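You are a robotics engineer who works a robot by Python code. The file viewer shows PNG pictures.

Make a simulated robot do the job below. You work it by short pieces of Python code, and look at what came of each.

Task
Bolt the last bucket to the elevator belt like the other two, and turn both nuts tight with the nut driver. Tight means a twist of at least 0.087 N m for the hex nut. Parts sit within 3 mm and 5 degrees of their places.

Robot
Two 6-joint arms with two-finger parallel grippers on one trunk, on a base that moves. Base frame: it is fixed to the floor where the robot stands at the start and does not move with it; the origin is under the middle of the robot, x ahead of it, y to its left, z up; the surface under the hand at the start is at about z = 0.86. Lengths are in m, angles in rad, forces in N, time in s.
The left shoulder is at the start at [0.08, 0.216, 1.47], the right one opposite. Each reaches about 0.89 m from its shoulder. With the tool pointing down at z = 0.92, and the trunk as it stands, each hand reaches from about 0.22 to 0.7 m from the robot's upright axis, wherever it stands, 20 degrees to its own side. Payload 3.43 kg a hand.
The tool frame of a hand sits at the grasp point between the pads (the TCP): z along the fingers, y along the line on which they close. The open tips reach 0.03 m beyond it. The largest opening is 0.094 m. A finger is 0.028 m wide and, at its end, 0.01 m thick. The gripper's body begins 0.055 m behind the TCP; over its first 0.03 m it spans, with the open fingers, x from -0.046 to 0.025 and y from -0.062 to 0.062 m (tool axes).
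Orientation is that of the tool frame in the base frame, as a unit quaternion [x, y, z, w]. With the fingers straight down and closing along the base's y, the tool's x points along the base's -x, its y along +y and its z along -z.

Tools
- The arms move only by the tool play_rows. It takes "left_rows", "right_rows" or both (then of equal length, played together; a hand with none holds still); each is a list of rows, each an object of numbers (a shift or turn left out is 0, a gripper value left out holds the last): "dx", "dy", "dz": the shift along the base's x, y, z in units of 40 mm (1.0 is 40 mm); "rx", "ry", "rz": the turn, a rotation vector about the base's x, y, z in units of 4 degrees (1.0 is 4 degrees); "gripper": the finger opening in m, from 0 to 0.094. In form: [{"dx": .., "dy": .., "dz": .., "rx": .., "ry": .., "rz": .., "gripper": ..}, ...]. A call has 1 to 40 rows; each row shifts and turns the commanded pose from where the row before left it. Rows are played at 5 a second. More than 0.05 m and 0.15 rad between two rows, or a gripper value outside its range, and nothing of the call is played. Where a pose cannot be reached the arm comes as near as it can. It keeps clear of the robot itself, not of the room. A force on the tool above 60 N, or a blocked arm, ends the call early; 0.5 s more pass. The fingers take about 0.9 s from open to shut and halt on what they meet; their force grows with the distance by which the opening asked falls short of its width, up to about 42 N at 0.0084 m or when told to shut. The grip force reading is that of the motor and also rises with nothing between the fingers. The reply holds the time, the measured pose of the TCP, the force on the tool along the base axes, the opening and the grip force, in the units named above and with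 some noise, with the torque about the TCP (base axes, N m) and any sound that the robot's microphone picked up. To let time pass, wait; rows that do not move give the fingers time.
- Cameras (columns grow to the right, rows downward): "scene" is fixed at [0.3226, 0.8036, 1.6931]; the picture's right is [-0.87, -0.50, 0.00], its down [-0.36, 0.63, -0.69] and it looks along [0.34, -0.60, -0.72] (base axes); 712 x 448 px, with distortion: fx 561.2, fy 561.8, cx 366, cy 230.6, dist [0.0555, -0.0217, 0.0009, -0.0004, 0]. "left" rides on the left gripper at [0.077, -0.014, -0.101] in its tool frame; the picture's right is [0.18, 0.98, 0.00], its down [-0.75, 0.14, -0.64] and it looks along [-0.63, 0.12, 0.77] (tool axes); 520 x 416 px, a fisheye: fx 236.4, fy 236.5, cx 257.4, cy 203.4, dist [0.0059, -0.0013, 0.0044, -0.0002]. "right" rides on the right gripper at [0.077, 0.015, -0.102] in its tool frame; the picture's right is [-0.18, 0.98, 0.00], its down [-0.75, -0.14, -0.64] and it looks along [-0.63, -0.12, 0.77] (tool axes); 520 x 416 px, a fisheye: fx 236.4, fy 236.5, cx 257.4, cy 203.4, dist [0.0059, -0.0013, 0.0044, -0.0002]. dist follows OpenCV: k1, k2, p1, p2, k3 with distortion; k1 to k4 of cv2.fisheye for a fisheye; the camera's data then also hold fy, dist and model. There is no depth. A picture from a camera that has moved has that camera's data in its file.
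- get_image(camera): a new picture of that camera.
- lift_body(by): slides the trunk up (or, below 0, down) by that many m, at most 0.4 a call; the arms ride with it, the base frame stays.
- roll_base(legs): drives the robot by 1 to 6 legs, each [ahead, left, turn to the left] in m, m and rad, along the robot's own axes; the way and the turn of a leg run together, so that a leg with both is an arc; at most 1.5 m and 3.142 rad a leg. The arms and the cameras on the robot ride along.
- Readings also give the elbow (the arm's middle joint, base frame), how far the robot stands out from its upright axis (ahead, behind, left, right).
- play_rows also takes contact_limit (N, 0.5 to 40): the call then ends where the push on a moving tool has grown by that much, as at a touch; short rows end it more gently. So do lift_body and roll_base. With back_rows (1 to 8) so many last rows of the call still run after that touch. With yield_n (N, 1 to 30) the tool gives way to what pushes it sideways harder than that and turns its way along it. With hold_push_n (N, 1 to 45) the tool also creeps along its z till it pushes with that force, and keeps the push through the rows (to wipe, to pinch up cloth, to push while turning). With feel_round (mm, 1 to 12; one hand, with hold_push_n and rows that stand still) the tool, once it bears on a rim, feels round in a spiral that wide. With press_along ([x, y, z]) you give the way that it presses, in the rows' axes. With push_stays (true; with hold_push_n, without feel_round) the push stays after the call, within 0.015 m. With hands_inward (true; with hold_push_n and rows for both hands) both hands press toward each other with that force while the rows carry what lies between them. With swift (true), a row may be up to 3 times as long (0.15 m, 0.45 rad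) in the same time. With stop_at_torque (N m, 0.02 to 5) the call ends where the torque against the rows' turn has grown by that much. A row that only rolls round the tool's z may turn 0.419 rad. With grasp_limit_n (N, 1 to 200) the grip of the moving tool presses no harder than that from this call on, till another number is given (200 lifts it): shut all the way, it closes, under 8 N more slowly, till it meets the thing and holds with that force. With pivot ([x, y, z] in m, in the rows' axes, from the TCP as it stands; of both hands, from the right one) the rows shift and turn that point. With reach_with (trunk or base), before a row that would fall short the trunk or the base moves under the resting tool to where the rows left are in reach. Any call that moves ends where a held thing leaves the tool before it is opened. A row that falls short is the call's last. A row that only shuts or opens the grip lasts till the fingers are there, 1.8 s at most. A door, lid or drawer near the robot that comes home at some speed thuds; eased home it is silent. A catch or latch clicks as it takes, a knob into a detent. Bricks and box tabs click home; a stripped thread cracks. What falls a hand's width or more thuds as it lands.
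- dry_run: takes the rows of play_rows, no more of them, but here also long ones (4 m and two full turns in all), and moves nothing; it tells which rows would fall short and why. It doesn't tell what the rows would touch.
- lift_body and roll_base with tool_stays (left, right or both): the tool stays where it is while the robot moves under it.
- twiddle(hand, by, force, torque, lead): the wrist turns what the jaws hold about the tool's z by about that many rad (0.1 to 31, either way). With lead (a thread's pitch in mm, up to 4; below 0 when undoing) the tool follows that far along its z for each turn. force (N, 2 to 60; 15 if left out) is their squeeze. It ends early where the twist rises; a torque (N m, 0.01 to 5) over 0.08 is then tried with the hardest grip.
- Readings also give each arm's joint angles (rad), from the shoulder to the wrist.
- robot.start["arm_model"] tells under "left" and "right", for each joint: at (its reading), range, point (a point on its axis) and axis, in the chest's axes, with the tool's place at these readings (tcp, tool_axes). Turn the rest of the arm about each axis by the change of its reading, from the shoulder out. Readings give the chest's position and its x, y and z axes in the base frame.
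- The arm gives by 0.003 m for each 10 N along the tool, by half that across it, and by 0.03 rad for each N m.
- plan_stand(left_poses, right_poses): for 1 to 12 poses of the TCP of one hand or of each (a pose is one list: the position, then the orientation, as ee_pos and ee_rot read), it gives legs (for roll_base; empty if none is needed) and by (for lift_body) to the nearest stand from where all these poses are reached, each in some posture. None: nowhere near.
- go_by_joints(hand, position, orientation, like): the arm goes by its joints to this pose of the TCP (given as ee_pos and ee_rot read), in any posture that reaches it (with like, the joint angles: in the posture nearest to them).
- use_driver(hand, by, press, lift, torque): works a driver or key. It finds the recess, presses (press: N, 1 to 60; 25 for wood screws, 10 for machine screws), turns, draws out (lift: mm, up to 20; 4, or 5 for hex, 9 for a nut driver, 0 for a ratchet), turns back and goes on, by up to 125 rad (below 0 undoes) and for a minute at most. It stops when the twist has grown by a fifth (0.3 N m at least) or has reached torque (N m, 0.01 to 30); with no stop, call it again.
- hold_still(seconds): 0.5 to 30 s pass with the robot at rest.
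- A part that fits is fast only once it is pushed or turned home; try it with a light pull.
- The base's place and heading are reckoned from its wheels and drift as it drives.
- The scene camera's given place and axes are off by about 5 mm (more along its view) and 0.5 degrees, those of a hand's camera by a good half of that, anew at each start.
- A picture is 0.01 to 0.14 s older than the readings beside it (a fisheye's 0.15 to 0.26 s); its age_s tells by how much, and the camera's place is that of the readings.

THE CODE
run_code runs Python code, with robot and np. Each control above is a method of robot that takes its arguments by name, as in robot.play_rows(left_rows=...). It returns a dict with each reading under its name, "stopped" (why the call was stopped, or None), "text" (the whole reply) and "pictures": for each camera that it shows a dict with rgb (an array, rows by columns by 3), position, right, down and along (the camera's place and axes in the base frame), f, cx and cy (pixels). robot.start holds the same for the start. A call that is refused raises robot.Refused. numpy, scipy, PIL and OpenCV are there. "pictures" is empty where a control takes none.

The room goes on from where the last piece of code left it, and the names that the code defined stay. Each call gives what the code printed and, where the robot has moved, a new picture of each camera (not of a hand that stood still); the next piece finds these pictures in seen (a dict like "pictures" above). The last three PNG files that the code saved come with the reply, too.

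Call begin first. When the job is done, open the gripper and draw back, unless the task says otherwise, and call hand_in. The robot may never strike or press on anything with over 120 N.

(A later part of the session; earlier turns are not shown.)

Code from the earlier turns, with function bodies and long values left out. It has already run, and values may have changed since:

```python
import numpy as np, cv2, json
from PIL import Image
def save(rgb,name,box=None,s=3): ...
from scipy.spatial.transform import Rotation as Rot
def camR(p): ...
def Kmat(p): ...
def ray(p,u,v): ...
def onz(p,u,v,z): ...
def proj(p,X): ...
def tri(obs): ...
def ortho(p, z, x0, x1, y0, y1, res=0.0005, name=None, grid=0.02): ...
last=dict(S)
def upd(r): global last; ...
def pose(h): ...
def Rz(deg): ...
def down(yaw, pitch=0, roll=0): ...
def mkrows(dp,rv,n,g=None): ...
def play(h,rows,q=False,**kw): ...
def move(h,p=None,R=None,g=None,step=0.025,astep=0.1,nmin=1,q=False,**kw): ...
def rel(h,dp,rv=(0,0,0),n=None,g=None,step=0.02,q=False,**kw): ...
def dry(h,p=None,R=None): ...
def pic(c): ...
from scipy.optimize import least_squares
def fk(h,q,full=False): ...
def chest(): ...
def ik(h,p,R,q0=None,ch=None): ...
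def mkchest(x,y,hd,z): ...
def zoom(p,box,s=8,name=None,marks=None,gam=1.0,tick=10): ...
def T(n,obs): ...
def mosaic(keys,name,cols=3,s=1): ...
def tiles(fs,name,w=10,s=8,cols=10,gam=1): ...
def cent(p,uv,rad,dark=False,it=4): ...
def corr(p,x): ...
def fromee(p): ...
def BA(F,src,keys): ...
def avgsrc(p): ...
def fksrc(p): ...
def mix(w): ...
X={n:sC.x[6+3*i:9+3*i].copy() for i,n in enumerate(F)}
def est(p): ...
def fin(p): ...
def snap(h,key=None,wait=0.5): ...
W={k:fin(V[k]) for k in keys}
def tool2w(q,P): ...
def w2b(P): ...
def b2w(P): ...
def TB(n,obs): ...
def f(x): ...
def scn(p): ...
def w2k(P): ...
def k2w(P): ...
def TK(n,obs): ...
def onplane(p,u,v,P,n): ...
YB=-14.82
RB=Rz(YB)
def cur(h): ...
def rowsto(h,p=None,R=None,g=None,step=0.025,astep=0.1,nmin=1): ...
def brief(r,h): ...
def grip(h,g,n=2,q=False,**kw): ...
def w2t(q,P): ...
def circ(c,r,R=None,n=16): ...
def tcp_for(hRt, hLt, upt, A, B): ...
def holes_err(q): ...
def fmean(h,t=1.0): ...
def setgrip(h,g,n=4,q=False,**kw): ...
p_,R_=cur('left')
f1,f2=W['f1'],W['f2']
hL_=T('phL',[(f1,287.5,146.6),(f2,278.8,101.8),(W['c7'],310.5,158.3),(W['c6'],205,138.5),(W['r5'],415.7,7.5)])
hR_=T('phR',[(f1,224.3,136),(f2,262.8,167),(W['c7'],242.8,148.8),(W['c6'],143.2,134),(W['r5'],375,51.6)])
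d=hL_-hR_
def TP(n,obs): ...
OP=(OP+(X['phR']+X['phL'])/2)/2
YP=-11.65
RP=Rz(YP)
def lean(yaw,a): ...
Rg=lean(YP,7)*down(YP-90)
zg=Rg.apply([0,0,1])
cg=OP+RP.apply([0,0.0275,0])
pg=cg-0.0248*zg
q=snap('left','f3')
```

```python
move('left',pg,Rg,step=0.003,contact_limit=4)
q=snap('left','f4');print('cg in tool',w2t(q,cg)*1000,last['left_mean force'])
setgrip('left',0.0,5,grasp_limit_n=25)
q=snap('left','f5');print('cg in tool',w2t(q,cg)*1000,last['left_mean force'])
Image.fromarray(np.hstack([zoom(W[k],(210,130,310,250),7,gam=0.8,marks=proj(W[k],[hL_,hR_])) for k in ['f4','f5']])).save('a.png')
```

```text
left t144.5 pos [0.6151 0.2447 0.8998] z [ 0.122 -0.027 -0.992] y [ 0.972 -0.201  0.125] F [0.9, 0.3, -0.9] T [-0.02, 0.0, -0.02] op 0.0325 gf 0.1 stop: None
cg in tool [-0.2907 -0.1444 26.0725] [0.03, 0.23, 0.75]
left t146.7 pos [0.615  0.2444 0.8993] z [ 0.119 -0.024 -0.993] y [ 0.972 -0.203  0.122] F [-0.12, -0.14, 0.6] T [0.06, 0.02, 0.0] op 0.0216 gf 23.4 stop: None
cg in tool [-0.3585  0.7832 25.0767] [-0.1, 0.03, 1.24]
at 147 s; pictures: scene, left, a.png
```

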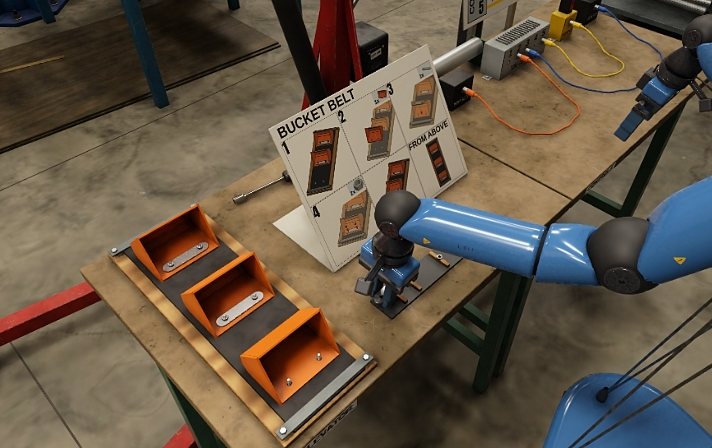

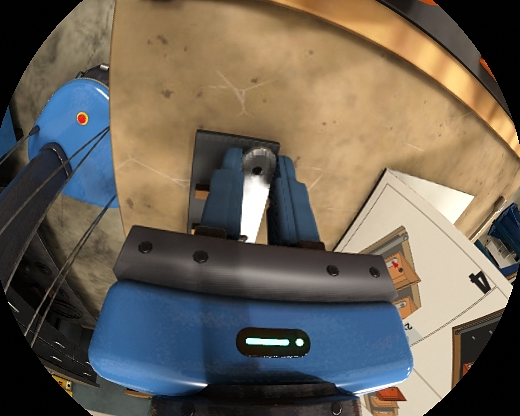

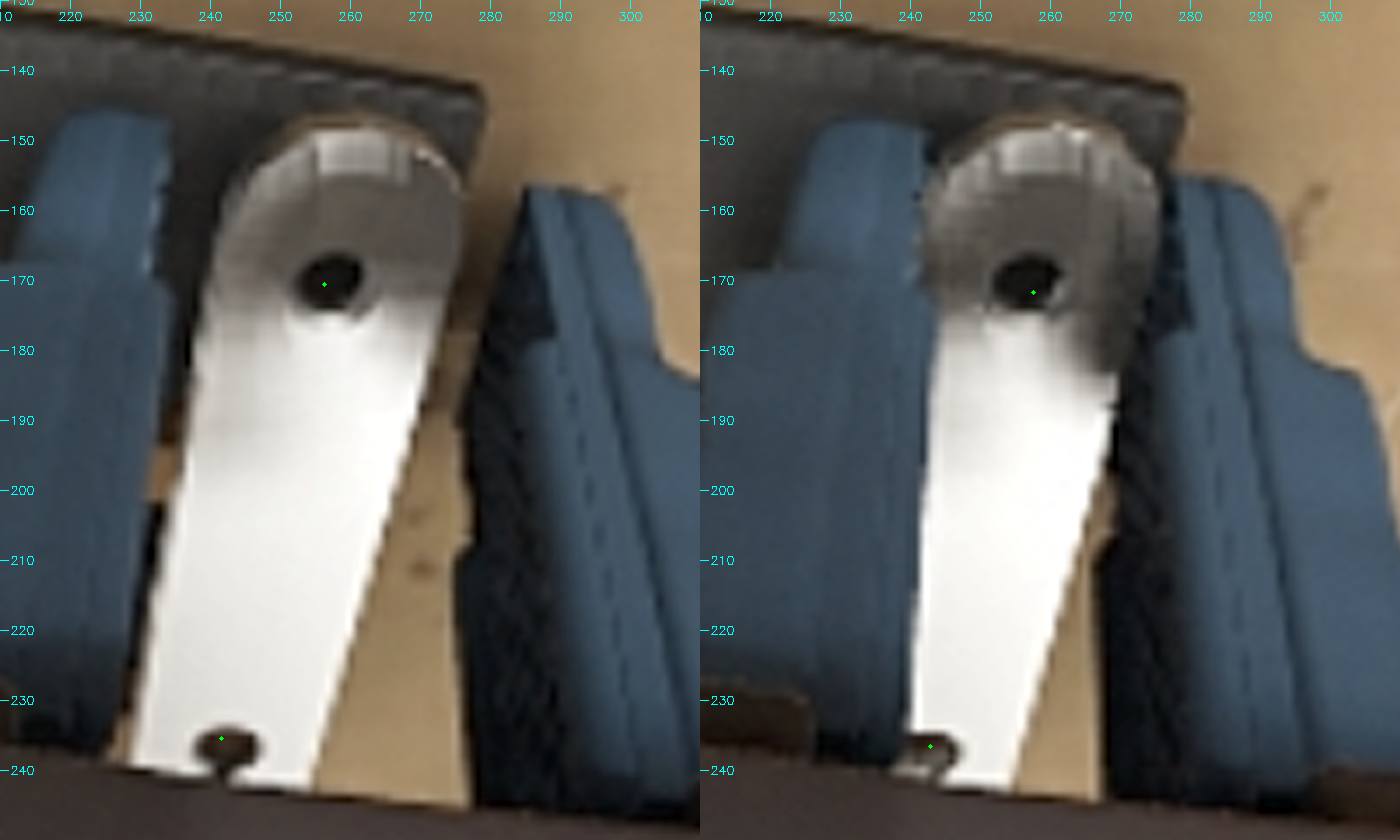

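```python
q=W['f5']
for k in ['f4','f5']: print(w2t(W[k],hR_)*1000,w2t(W[k],hL_)*1000)
upt=q['tcp'][1].inv().apply([0,0,1])
rel('left',[0,0,0.03],n=6)
q=snap('left','f6');print(last['left_mean force'])
rel('left',[0,0,0.05],n=4)
Rp=lean(YB,7)*down(YB-90)
move('left',b2w([-0.07,0.0275,0.99]),Rp,step=0.02)
q=snap('left','f7')
Image.fromarray(np.hstack([zoom(W[k],(225,130,295,250),7,gam=0.8) for k in ['f5','f6','f7']])).save('a.png')
```

```text
[-59.9051  -0.2067  23.648 ] [ 3.784  -0.2524 22.8884]
[-59.9674   0.8427  22.5209] [ 3.7229  0.6524 21.9021]
left t148.7 pos [0.6157 0.2445 0.9291] z [ 0.12  -0.023 -0.992] y [ 0.971 -0.203  0.122] F [-0.4, 0.0, -0.4] T [-0.01, -0.02, 0.02] op 0.0216 gf 23.6 stop: None
[0.05, 0.49, -0.23]
left t150.4 pos [0.6152 0.2443 0.98  ] z [ 0.12  -0.023 -0.992] y [ 0.971 -0.203  0.122] F [-0.2, 0.0, -0.7] T [0.01, -0.01, 0.01] op 0.0216 gf 23.3 stop: None
left t153.6 pos [0.5905 0.492  0.9882] z [ 0.113 -0.029 -0.993] y [ 0.962 -0.247  0.116] F [-0.5, 0.6, -0.9] T [0.03, 0.02, 0.01] op 0.0216 gf 23.4 stop: None
at 154 s; pictures: scene, left, a.png
```

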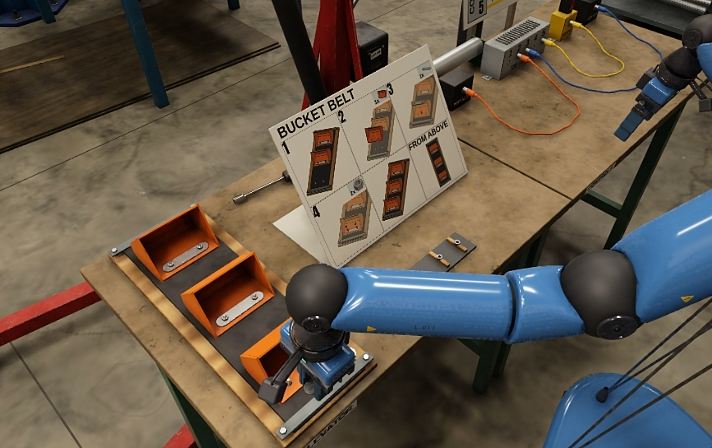

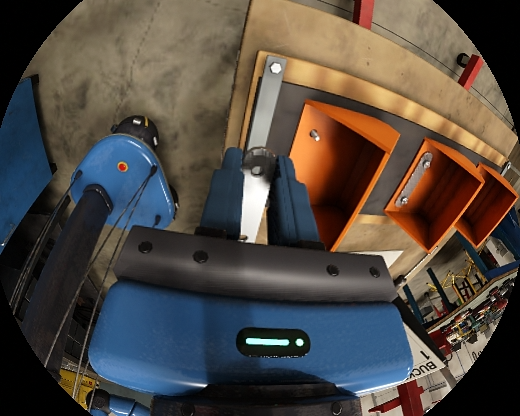

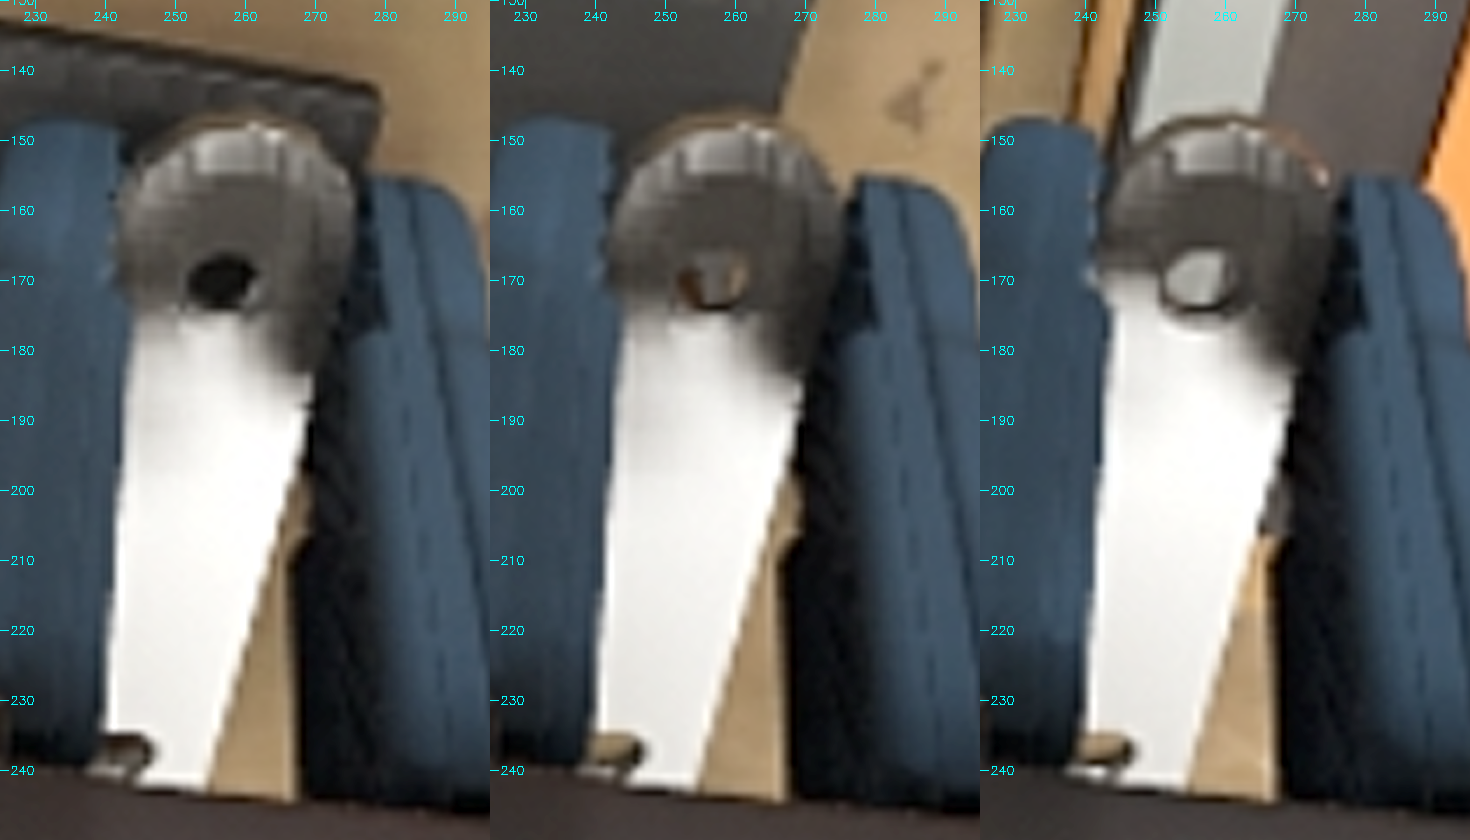

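```python
def toolray(q,u,v,axis,val):
    o=w2t(q,q['position']);d=q['tcp'][1].inv().apply(ray(q,u,v));return o+d*(val-o[axis])/d[axis]
q=W['f7']
for zz in [0.0225,0.0235,0.0245]:
    a=toolray(q,242.2,237.5,2,zz);b=toolray(q,256.3,171.2,2,zz);print(a*1000,b*1000,np.linalg.norm(a-b))
a=toolray(q,242.2,237.5,2,0.0233);b=toolray(q,256.3,171.2,2,0.0233)
dv=np.array([1,(b-a)[1]/0.0638,0]);dv[1]*=0.5;b_=b.copy();a_=b-0.0638*dv/np.linalg.norm(dv)
hRt=a_-0.0038*upt;hLt=b_-0.0038*upt
print(hRt,hLt)
pT,RT=tcp_for(hRt,hLt,upt,X['studR'],X['studL']);zT=RT.apply([0,0,1]);print(w2b(pT),zT,RT.apply([0,1,0]),ik('left',pT-[0,0,0.01],RT))
move('left',pT-0.06*zT+RB.apply([-0.015,0,0]),RT,step=0.015)
move('left',pT-0.02*zT+RB.apply([-0.003,0,0]),RT,step=0.005,contact_limit=4)
move('left',pT+[0,0,0.009],RT,step=0.004,contact_limit=4)
q=snap('left','f8');holes_err(q)
zoom(q,(200,110,360,260),7,'a.png',gam=0.8,marks=proj(q,[X['studR'],X['studL'],X['studL']-[0,0,0.013]]))
```

```text
[-61.0947   0.4932  22.5   ] [ 3.5282 -0.1698 22.5   ] 0.06462633664095709
[-62.2179   0.6184  23.5   ] [ 2.9066 -0.0497 23.5   ] 0.0651278817032506
[-63.3411   0.7437  24.5   ] [ 2.2849  0.0704 24.5   ] 0.0656294267655441
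[-0.0608 -0.0002  0.0271] [ 0.003  -0.0005  0.0271]
[-0.0028  0.0288  0.9214] [ 0.1182 -0.0298 -0.9925] [ 0.9583 -0.2587  0.1218] (array([ 0.4483,  0.9372,  0.    ,  0.2179,  0.0889, -1.0301, -2.3222]), np.float64(0.020611724539758066))
left t155.4 pos [0.6351 0.4807 0.9825] z [ 0.122 -0.033 -0.992] y [ 0.959 -0.254  0.126] F [0.1, -0.7, -0.3] T [0.02, -0.01, -0.02] op 0.0216 gf 23.8 stop: None
left t157.7 pos [0.6478 0.4764 0.9461] z [ 0.124 -0.033 -0.992] y [ 0.956 -0.262  0.128] F [-0.2, -0.9, -0.5] T [0.01, -0.02, 0.04] op 0.0216 gf 23.8 stop: None
   >> left hand out of reach, approached as far as the arm can: row 9 (row 9: the arm is stretched; short by 0.004 m and 0.0 rad)
left t159.0 pos [0.6464 0.4748 0.9424] z [ 0.117 -0.024 -0.993] y [ 0.957 -0.263  0.12 ] F [-1.1, 0.3, -0.6] T [-0.03, 0.0, 0.04] op 0.0216 gf 23.5 stop: None
   >> left hand out of reach, approached as far as the arm can: row 5 (row 5: the arm is stretched; short by 0.003 m and 0.0 rad)
err mm R [-10.0085  -3.36    20.7136] L [-9.7787 -3.3002 20.9601] F [0.15, -0.13, -0.9] [0.03, 0.03, 0.01]
at 159 s; pictures: scene, left, a.png
```

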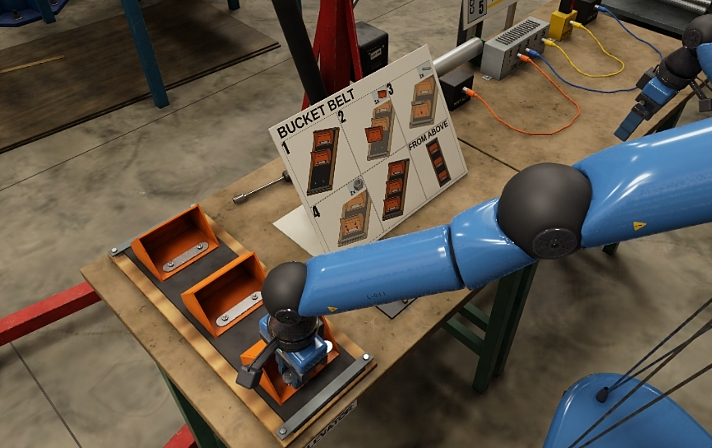

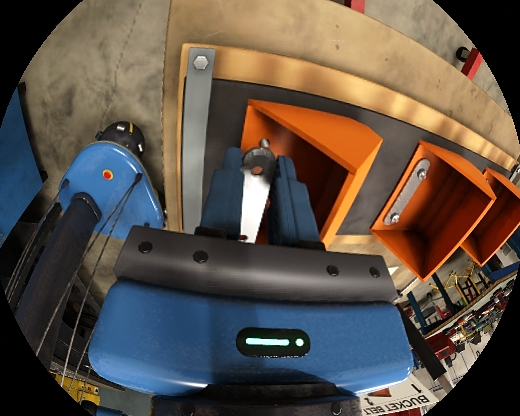

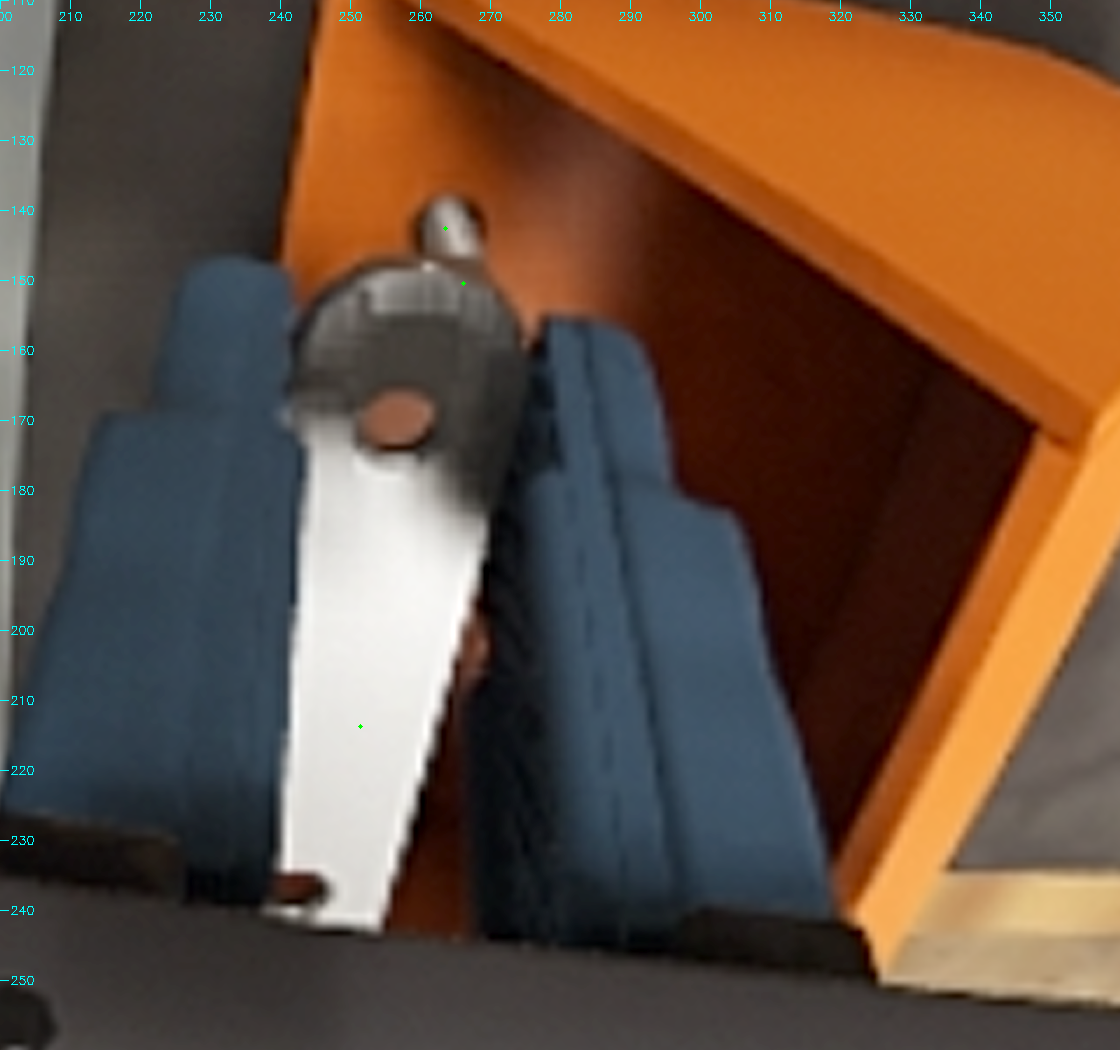

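```python
cp,cR=chest()
for dz in [0.08,0.1,0.12,0.14,0.16]:
    ch=(cp-[0,0,dz],cR)
    print(dz,[ (ik('left',p_,R_,ch=ch)[0][[3,5]].round(2),round(ik('left',p_,R_,ch=ch)[1],4)) for p_,R_ in [(pT-[0,0,0.01],RT),(X['studL']+[0,0,0.02],down(YB)),(X['studR']+[0,0,0.1],down(YB)),(X['nutA']+[0,0,0.02],down(YB)),(X['nutA']+[0,0,0.12],down(YB,20))]])
move('left',pT-0.06*zT+RB.apply([-0.03,0,0]),RT,step=0.012)
move('right',[0.38,-0.40,1.15],down(-15,55))
r=upd(robot.lift_body(by=-0.13,tool_stays='left'));brief(r,'left');brief(r,'right');print(last['chest position'],last['left_joint angles'])
```

```text
0.08 [(array([ 0.61, -1.38]), np.float64(0.0)), (array([ 0.22, -1.27]), np.float64(0.0056)), (array([ 0.03, -1.37]), np.float64(0.0452)), (array([ 0.03, -1.25]), np.float64(0.09)), (array([ 0.03, -1.2 ]), np.float64(0.1814))]
0.1 [(array([ 0.72, -1.46]), np.float64(0.0)), (array([ 0.11, -1.25]), np.float64(0.0)), (array([ 0.03, -1.41]), np.float64(0.0499)), (array([ 0.03, -1.3 ]), np.float64(0.0978)), (array([ 0.03, -1.26]), np.float64(0.1871))]
0.12 [(array([ 0.8 , -1.54]), np.float64(0.0)), (array([ 0.03, -1.25]), np.float64(0.0044)), (array([ 1.12, -1.92]), np.float64(0.0)), (array([ 0.03, -1.35]), np.float64(0.105)), (array([ 0.03, -1.31]), np.float64(0.1921))]
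0.14 [(array([ 0.86, -1.6 ]), np.float64(0.0)), (array([ 0.63, -1.59]), np.float64(0.0)), (array([ 1.15, -1.97]), np.float64(0.0)), (array([ 0.03, -1.39]), np.float64(0.1118)), (array([ 0.03, -1.36]), np.float64(0.1965))]
0.16 [(array([ 0.92, -1.66]), np.float64(0.0)), (array([ 0.71, -1.66]), np.float64(0.0)), (array([ 1.17, -2.01]), np.float64(0.0023)), (array([ 0.03, -1.44]), np.float64(0.1181)), (array([ 0.03, -1.4 ]), np.float64(0.2003))]
left t160.8 pos [0.6207 0.484  0.9816] z [ 0.121 -0.031 -0.992] y [ 0.956 -0.264  0.125] F [0.1, 0.4, -0.8] T [0.02, -0.04, 0.01] op 0.0216 gf 23.1 stop: None
right t161.1 pos [ 0.3309 -0.3614  1.0011] z [ 0.247 -0.069 -0.966] y [ 0.255  0.967 -0.004] F [-1.0, -0.4, -0.2] T [-0.02, -0.01, -0.01] op 0.094 gf 0.1 stop: None
   >> right hand out of reach, approached as far as the arm can: row 1 (row 1: the arm would meet the robot's body; short by 0.02 m and 0.087 rad)
left t163.7 pos [0.6195 0.4858 0.9806] z [ 0.124 -0.035 -0.992] y [ 0.956 -0.262  0.129] F [-0.4, 0.6, -0.6] T [0.04, -0.01, -0.03] op 0.0216 gf 23.8 stop: None
right t163.7 pos [ 0.3296 -0.3613  0.8858] z [ 0.276 -0.075 -0.958] y [ 0.255  0.967 -0.002] F [-1.2, 0.5, 32.2] T [0.1, -0.57, 0.05] op 0.0935 gf 0.1 stop: None
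[-0.0022, 0.0028, 1.3396] [0.489, 0.756, 0.0, 1.19, 0.089, -1.852, -2.299]
at 164 s; pictures: scene, right, left
```

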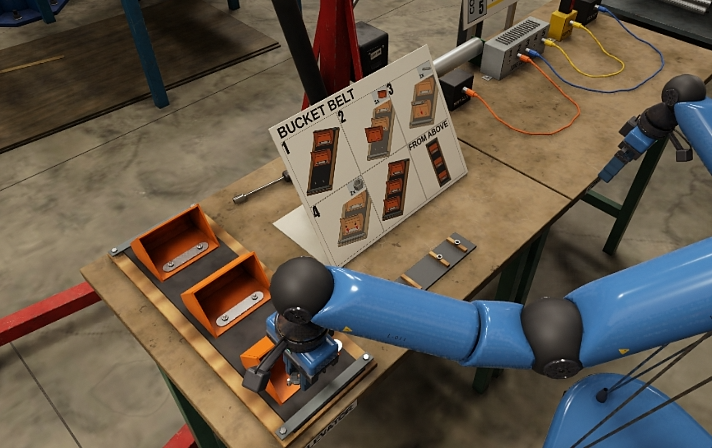

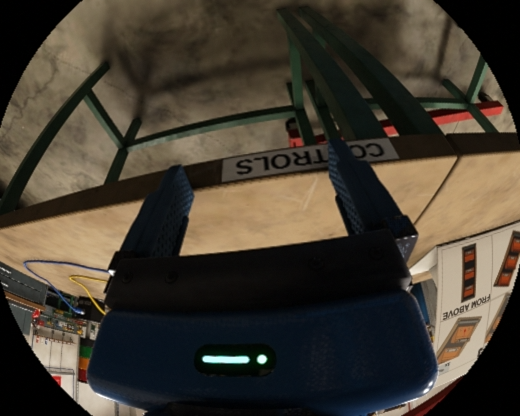

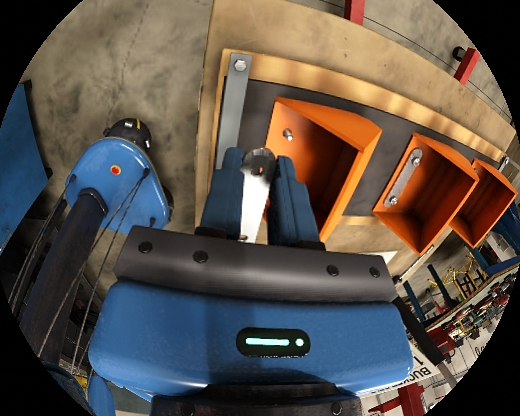

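```python
r=upd(robot.lift_body(by=0.09,tool_stays='left'));brief(r,'left');brief(r,'right');print(last['chest position'],last['right_joint angles'],last['robot x, y, heading'])
class Short(Exception): pass
def play(h,rows,q=False,ok=False,**kw):
    r=None
    for i in range(0,len(rows),40):
        r=upd(robot.play_rows(**{h+'_rows':rows[i:i+40]},**kw))
        bad='out of reach' in r['text']
        if r['stopped'] or bad: break
    if not q or bad or r['stopped']: brief(r,h)
    if (bad or r['stopped']) and not ok: raise Short('short or stopped')
    return r
for p_,R_ in [([0.40,-0.36,1.0],down(-15,25)),([0.45,-0.30,1.1],down(-15,40)),([0.42,-0.36,1.05],down(-15,30))]:
    dry('right',p_,R_)
```

```text
left t165.7 pos [0.6205 0.4833 0.9807] z [ 0.121 -0.031 -0.992] y [ 0.957 -0.263  0.125] F [0.5, -0.1, 0.1] T [0.0, -0.02, -0.01] op 0.0216 gf 23.6 stop: None
right t165.7 pos [ 0.3299 -0.3613  0.9606] z [ 0.247 -0.068 -0.967] y [ 0.255  0.967 -0.003] F [0.3, 0.3, 0.7] T [-0.02, 0.01, 0.0] op 0.0938 gf 0.2 stop: None
[-0.0002, -0.0001, 1.4276] [0.583, -0.29, 0.0, 2.26, 0.08, -1.724, -0.304] [-0.0004, 0.001, -0.003]
every row is in reach
every row is in reach
every row is in reach
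at 166 s; pictures: scene, right
```

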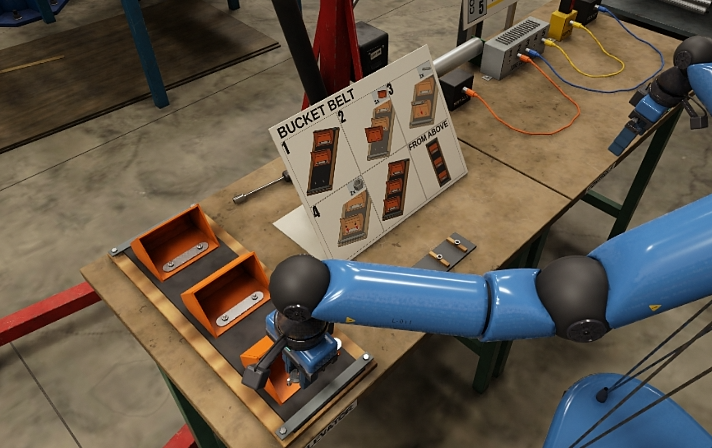

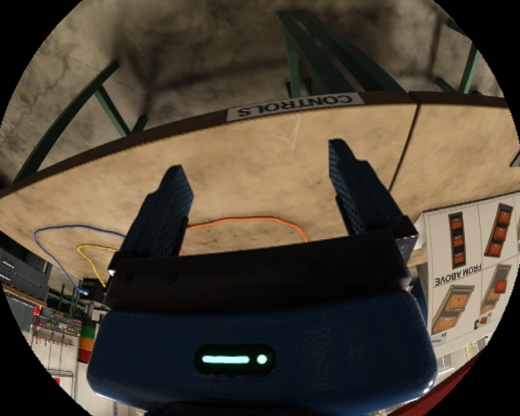

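```python
move('right',[0.45,-0.30,1.1],down(-15,40))
assert cur('right')[0][2]>1.08
r=upd(robot.lift_body(by=-0.09,tool_stays='left'));brief(r,'left');brief(r,'right');print(last['chest position'],last['robot x, y, heading'])
move('left',pT-0.06*zT+RB.apply([-0.015,0,0]),RT,step=0.015)
move('left',pT-0.03*zT+RB.apply([-0.004,0,0]),RT,step=0.005,contact_limit=4)
q=snap('left','f9');holes_err(q)
zoom(q,(200,80,360,260),6,'a.png',gam=0.8,marks=proj(q,[X['studR'],X['studL'],X['studL']-[0,0,0.013]]))
zoom(q,(170,30,250,100),8,'b.png',gam=0.8,marks=proj(q,[X['boltL']]))
```

```text
right t167.8 pos [ 0.4493 -0.299   1.1019] z [ 0.619 -0.164 -0.768] y [ 0.256  0.967 -0.001] F [0.6, -0.6, -0.6] T [0.02, 0.04, 0.0] op 0.0938 gf 0.2 stop: None
left t169.7 pos [0.6214 0.4838 0.9824] z [ 0.122 -0.031 -0.992] y [ 0.956 -0.263  0.126] F [-0.2, 0.3, -1.2] T [0.03, 0.02, 0.01] op 0.0216 gf 23.5 stop: None
right t169.7 pos [ 0.4503 -0.2998  1.0109] z [ 0.618 -0.165 -0.769] y [ 0.256  0.967 -0.001] F [-0.4, -0.1, 0.7] T [0.03, 0.02, -0.01] op 0.0938 gf 0.1 stop: None
[-0.0, -0.0002, 1.3419] [-0.0004, 0.001, -0.003]
left t170.4 pos [0.6351 0.4805 0.9792] z [ 0.122 -0.028 -0.992] y [ 0.959 -0.253  0.125] F [0.1, -0.2, -0.5] T [0.02, 0.04, 0.01] op 0.0216 gf 23.6 stop: None
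left t172.2 pos [0.6489 0.4778 0.9518] z [ 0.115 -0.033 -0.993] y [ 0.96  -0.254  0.12 ] F [0.2, -0.1, -0.2] T [0.04, 0.0, 0.0] op 0.0216 gf 24.2 stop: None
err mm R [-7.7782  0.28   30.5667] L [-8.1178  0.3402 30.1353] F [0.24, 0.41, -0.65] [0.0, -0.01, 0.02]
at 173 s; pictures: scene, right, left, a.png, b.png
```

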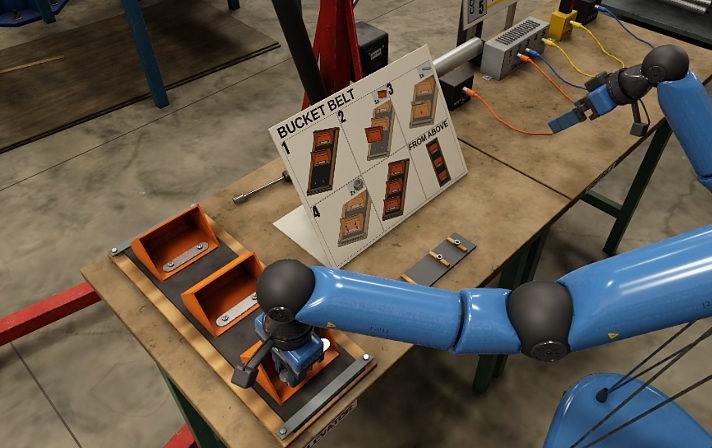

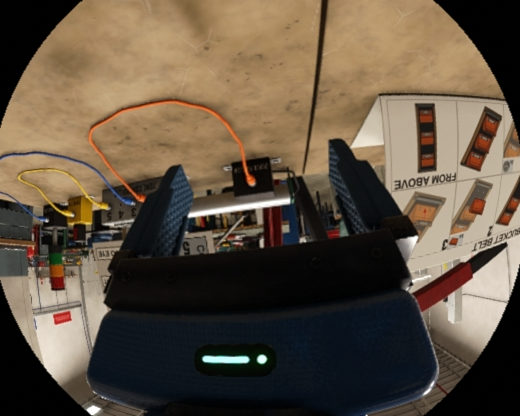

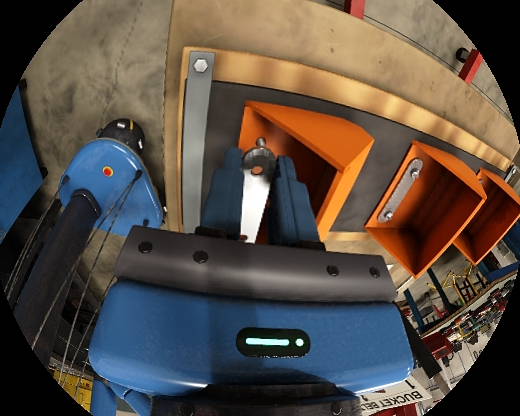

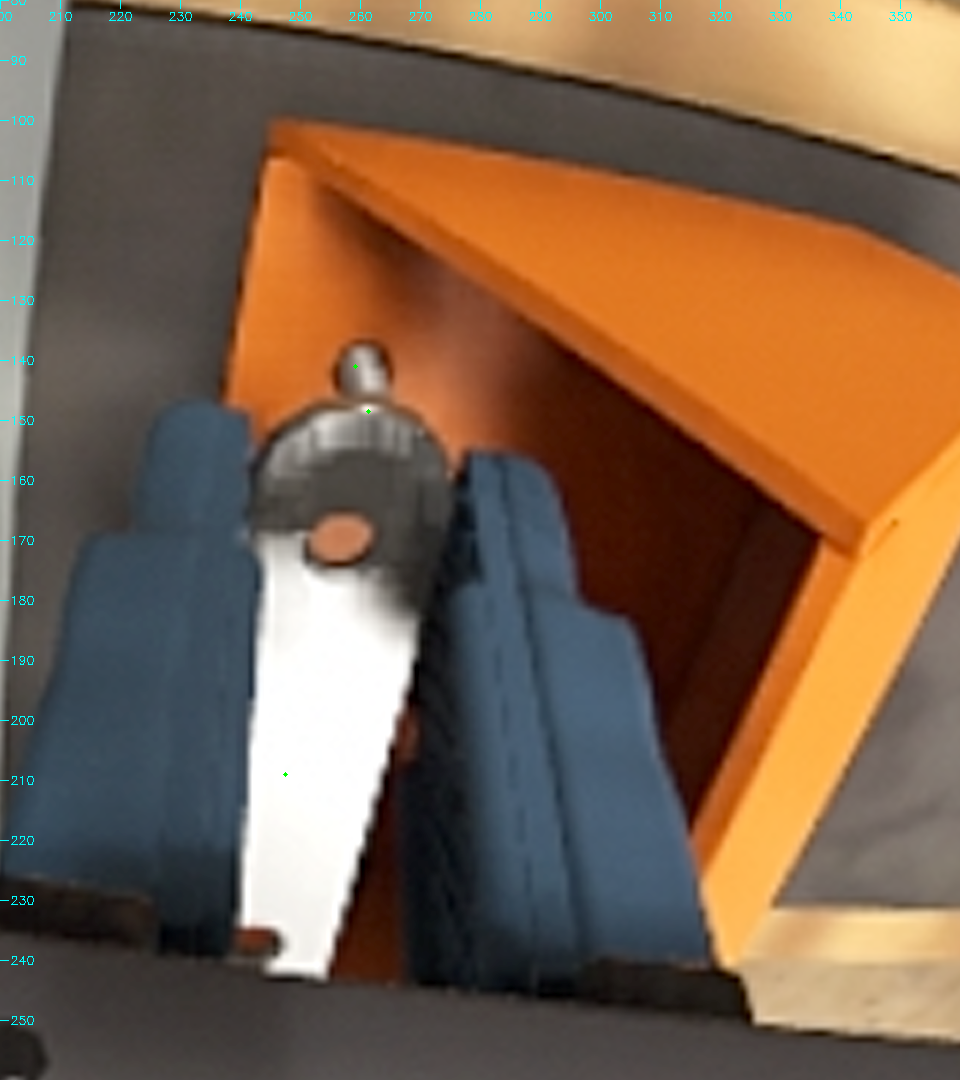

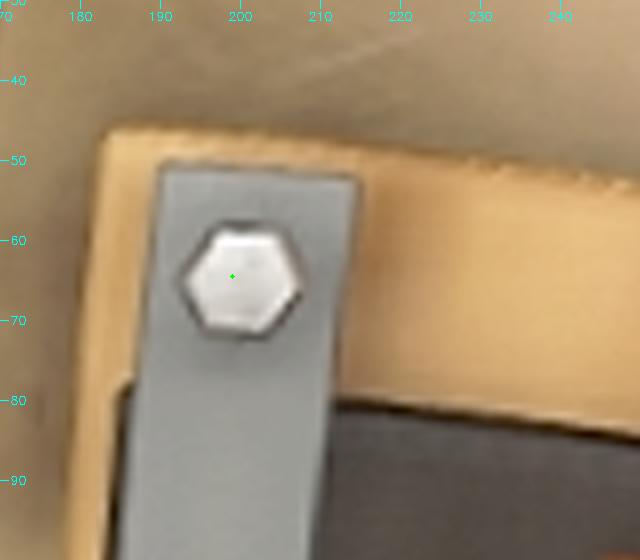

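```python
def shift(q,d):
    q=dict(q);q['position']=q['position']+d;q['tcp']=(q['tcp'][0]+d,q['tcp'][1]);return q
def trim(q,obs,sig=(0.001,0.001,0.0006),v=True):
    def f(d): return np.r_[np.ravel([proj(shift(q,d),P)-uv for P,uv in obs])/0.35,d/np.array(sig)]
    s=least_squares(f,np.zeros(3),x_scale=0.001)
    if v: print('trim (belt) mm',RB.inv().apply(s.x)*1000,(s.fun[:-3]*0.35).round(1))
    return shift(q,s.x),s.x
def bolts(q,names=('boltL','boltR')):
    obs=[]
    for n in names:
        uv=proj(q,X[n]);d=np.linalg.norm(X[n]-q['position'])
        if 10<uv[1]<135 or (10<uv[1]<200 and (uv[0]>365 or uv[0]<140)):
            if np.hypot(uv[0]-257,uv[1]-203)<255: obs.append((X[n],np.array(cent(q,uv,0.0058/d*236))))
    return obs
for k in ['f8','f9']:
    ob=bolts(W[k],['boltL']);print([(o[1],proj(W[k],o[0])) for o in ob])
q,d=trim(W['f9'],[(X['boltL'],np.array([200.3,65.3])),(X['studL']-[0,0,0.013],np.array([260.4,141.4]))]);holes_err(q)
e=(X['studR']+X['studL'])/2+[0,0,0.004]-tool2w(q,(hRt+hLt)/2)
rel('left',e,n=9,contact_limit=4)
q=snap('left','f10');holes_err(q)
ob=bolts(q,['boltL']);q2,d=trim(q,ob);holes_err(q2)
Image.fromarray(np.hstack([zoom(q,(230,135,290,250),9,gam=0.8,marks=proj(q2,[X['studR'],X['studL']])),zoom(q,(165,30,225,145),9,gam=0.8,marks=[o[1] for o in ob])])).save('a.png')
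```

```text
[(array([200.7053,  57.6231]), array([199.8819,  62.1767]))]
[(array([200.4564,  63.0152]), array([199.0039,  64.5393]))]
trim (belt) mm [-0.9792  0.3554  0.015 ] [ 0.1 -0.2 -0.2  0.1]
err mm R [-8.7574  0.6354 30.5817] L [-9.097   0.6956 30.1503] F [0.24, 0.41, -0.65] [0.0, -0.01, 0.02]
left t175.1 pos [0.6558 0.4745 0.9255] z [ 0.114 -0.034 -0.993] y [ 0.96  -0.254  0.118] F [0.5, -0.5, -1.1] T [0.02, 0.01, -0.02] op 0.0216 gf 23.6 stop: None
err mm R [-0.2314 -1.0158  4.4138] L [-0.5393 -0.9556  3.94  ] F [0.2, -0.15, -0.09] [0.04, 0.01, -0.05]
trim (belt) mm [-0.2292 -2.8611  0.1629] [-0.   0.2]
err mm R [-0.4606 -3.8769  4.5767] L [-0.7685 -3.8167  4.1028] F [0.2, -0.15, -0.09] [0.04, 0.01, -0.05]
at 176 s; pictures: scene, left, a.png
```

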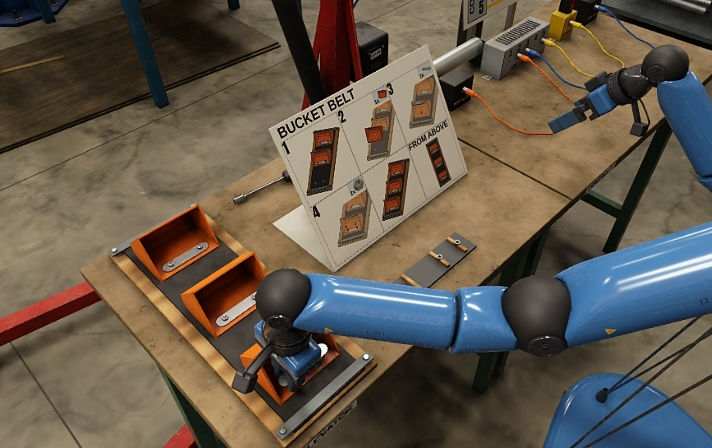

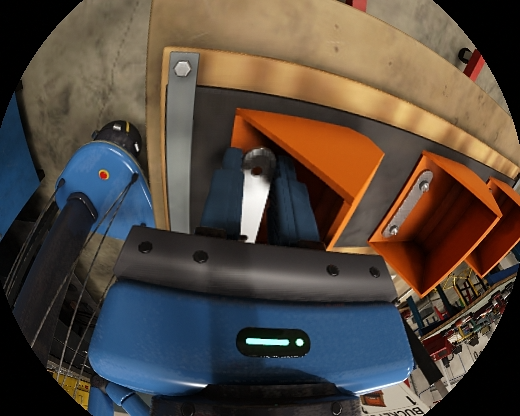

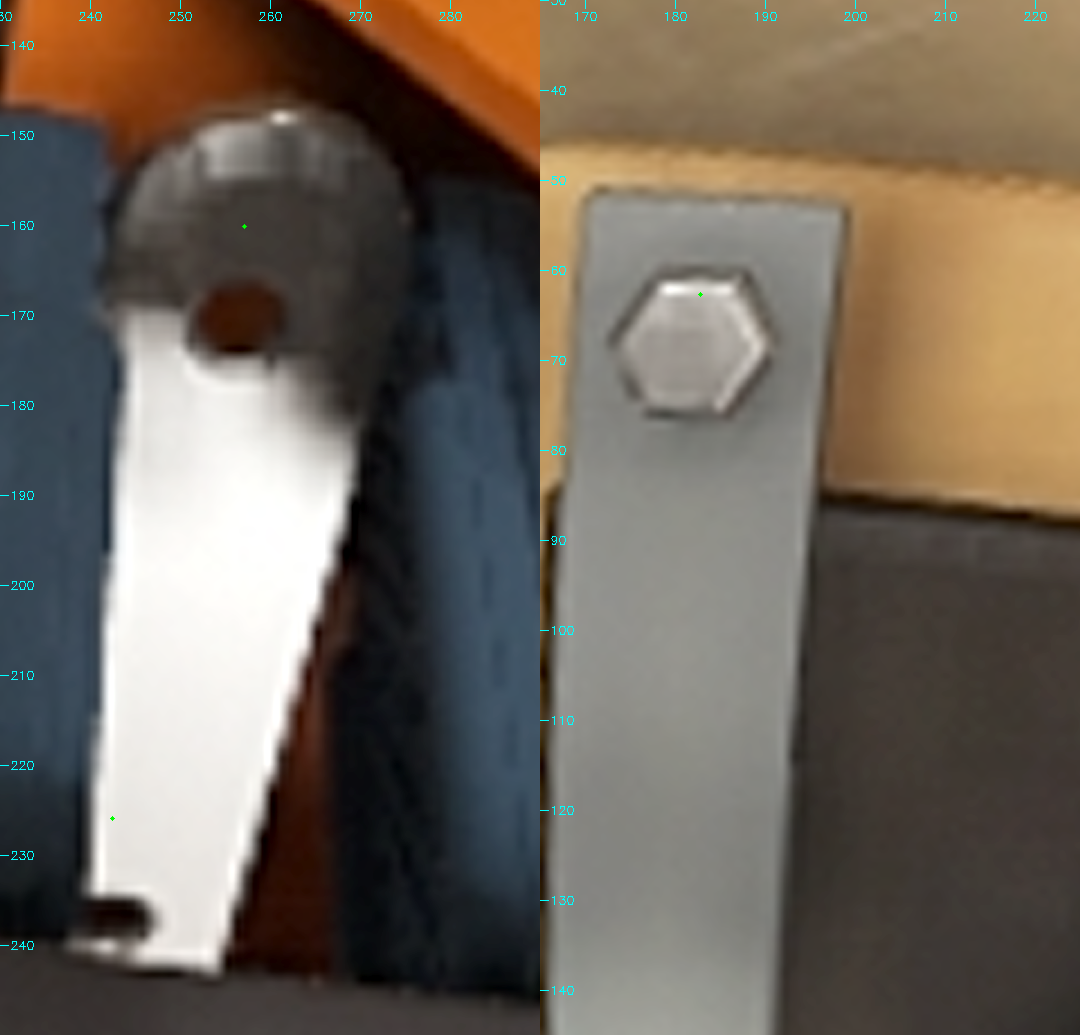

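```python
q2,d=trim(q,[(X['boltL'],np.array([181.8,68.4]))]);holes_err(q2)
e=(X['studR']+X['studL'])/2-tool2w(q2,(hRt+hLt)/2);e[2]=-0.001
rel('left',e,n=2)
r=rel('left',[0,0,-0.009],n=9,contact_limit=3,ok=True)
q=snap('left','f11');holes_err(q)
Image.fromarray(np.hstack([zoom(q,(230,135,290,250),9,gam=0.8,marks=proj(q,[X['studR'],X['studL']])),zoom(q,(160,30,220,145),9,gam=0.8,marks=proj(q,X['boltL']))])).save('a.png')
```

```text
trim (belt) mm [ 0.0148  0.4754 -0.0298] [ 0. -0.]
err mm R [-0.2166 -0.5404  4.384 ] L [-0.5245 -0.4803  3.9102] F [0.2, -0.15, -0.09] [0.04, 0.01, -0.05]
left t176.1 pos [0.6565 0.475  0.9248] z [ 0.114 -0.033 -0.993] y [ 0.96  -0.254  0.119] F [0.1, 0.1, -0.7] T [-0.01, -0.01, 0.01] op 0.0216 gf 23.8 stop: None
left t178.3 pos [0.6562 0.475  0.918 ] z [ 0.113 -0.034 -0.993] y [ 0.96  -0.255  0.118] F [-1.2, -0.7, 0.4] T [0.0, 0.03, 0.01] op 0.0216 gf 23.7 stop: stopped in row 8 (left hand): the force on the tool changed by as much as was asked; the commanded pose now lies on the row's line, as far along as the tool got
   >> stopped in row 8 (left hand): the force on the tool changed by as much as was asked; the commanded pose now lies on the row's line, as far along as the tool got
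err mm R [-0.0953 -0.3876 -2.8458] L [-0.3516 -0.3272 -3.3305] F [-0.92, -0.78, 0.59] [0.02, 0.0, 0.01]
at 179 s; pictures: scene, left, a.png
```

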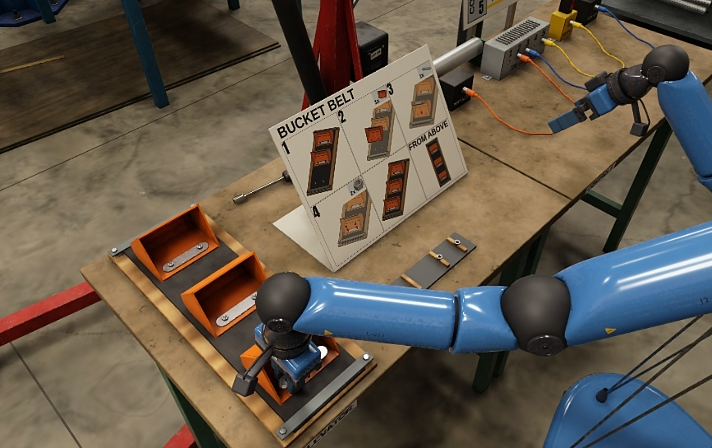

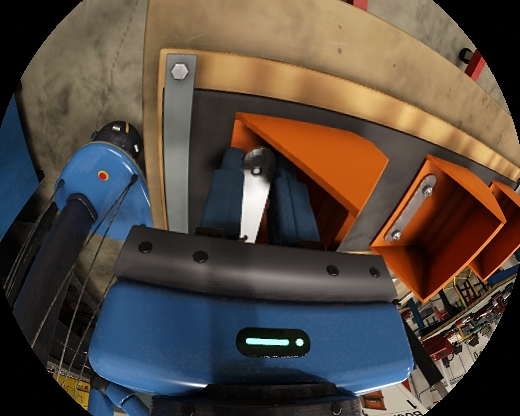

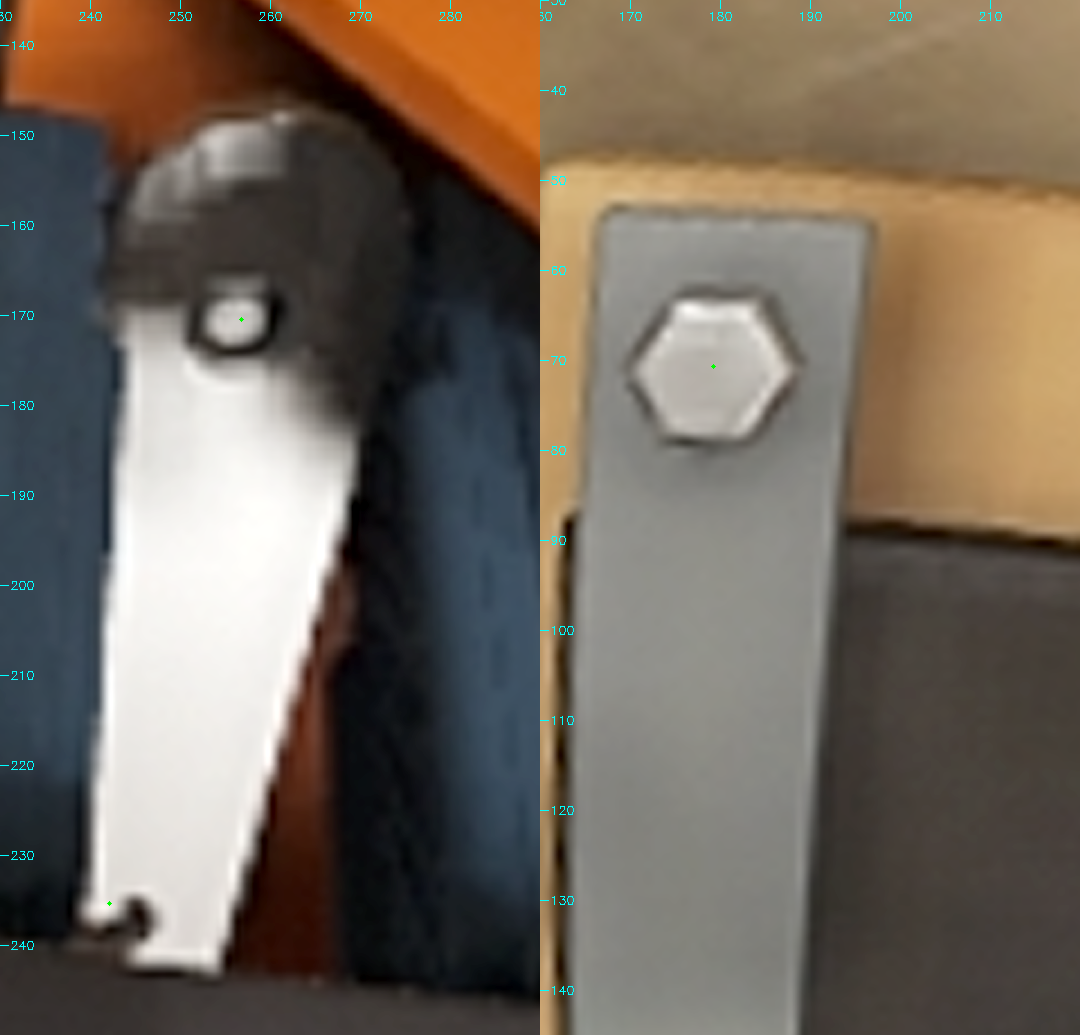

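```python
rel('left',[-0.0003,-0.0003,-0.001],n=1)
r=rel('left',[0,0,-0.006],n=6,contact_limit=4,ok=True)
q=snap('left','f12');holes_err(q)
zoom(q,(215,135,315,250),9,'a.png',gam=0.8,marks=proj(q,[X['studR'],X['studL']]))
```

```text
left t179.1 pos [0.6562 0.475  0.918 ] z [ 0.113 -0.034 -0.993] y [ 0.96  -0.254  0.118] F [-0.5, 0.2, -0.2] T [0.05, 0.04, -0.03] op 0.0216 gf 23.6 stop: None
left t181.0 pos [0.656  0.4744 0.9141] z [ 0.114 -0.029 -0.993] y [ 0.96  -0.255  0.118] F [-0.7, -1.1, -0.2] T [0.03, 0.02, 0.02] op 0.0216 gf 23.9 stop: stopped in row 6 (left hand): the force on the tool changed by as much as was asked; the commanded pose now lies on the row's line, as far along as the tool got
   >> stopped in row 6 (left hand): the force on the tool changed by as much as was asked; the commanded pose now lies on the row's line, as far along as the tool got
err mm R [ 0.2224 -0.6358 -7.3106] L [-0.0679 -0.575  -7.4881] F [-0.08, -0.21, 1.18] [0.0, 0.03, 0.02]
at 182 s; pictures: scene, left, a.png
```

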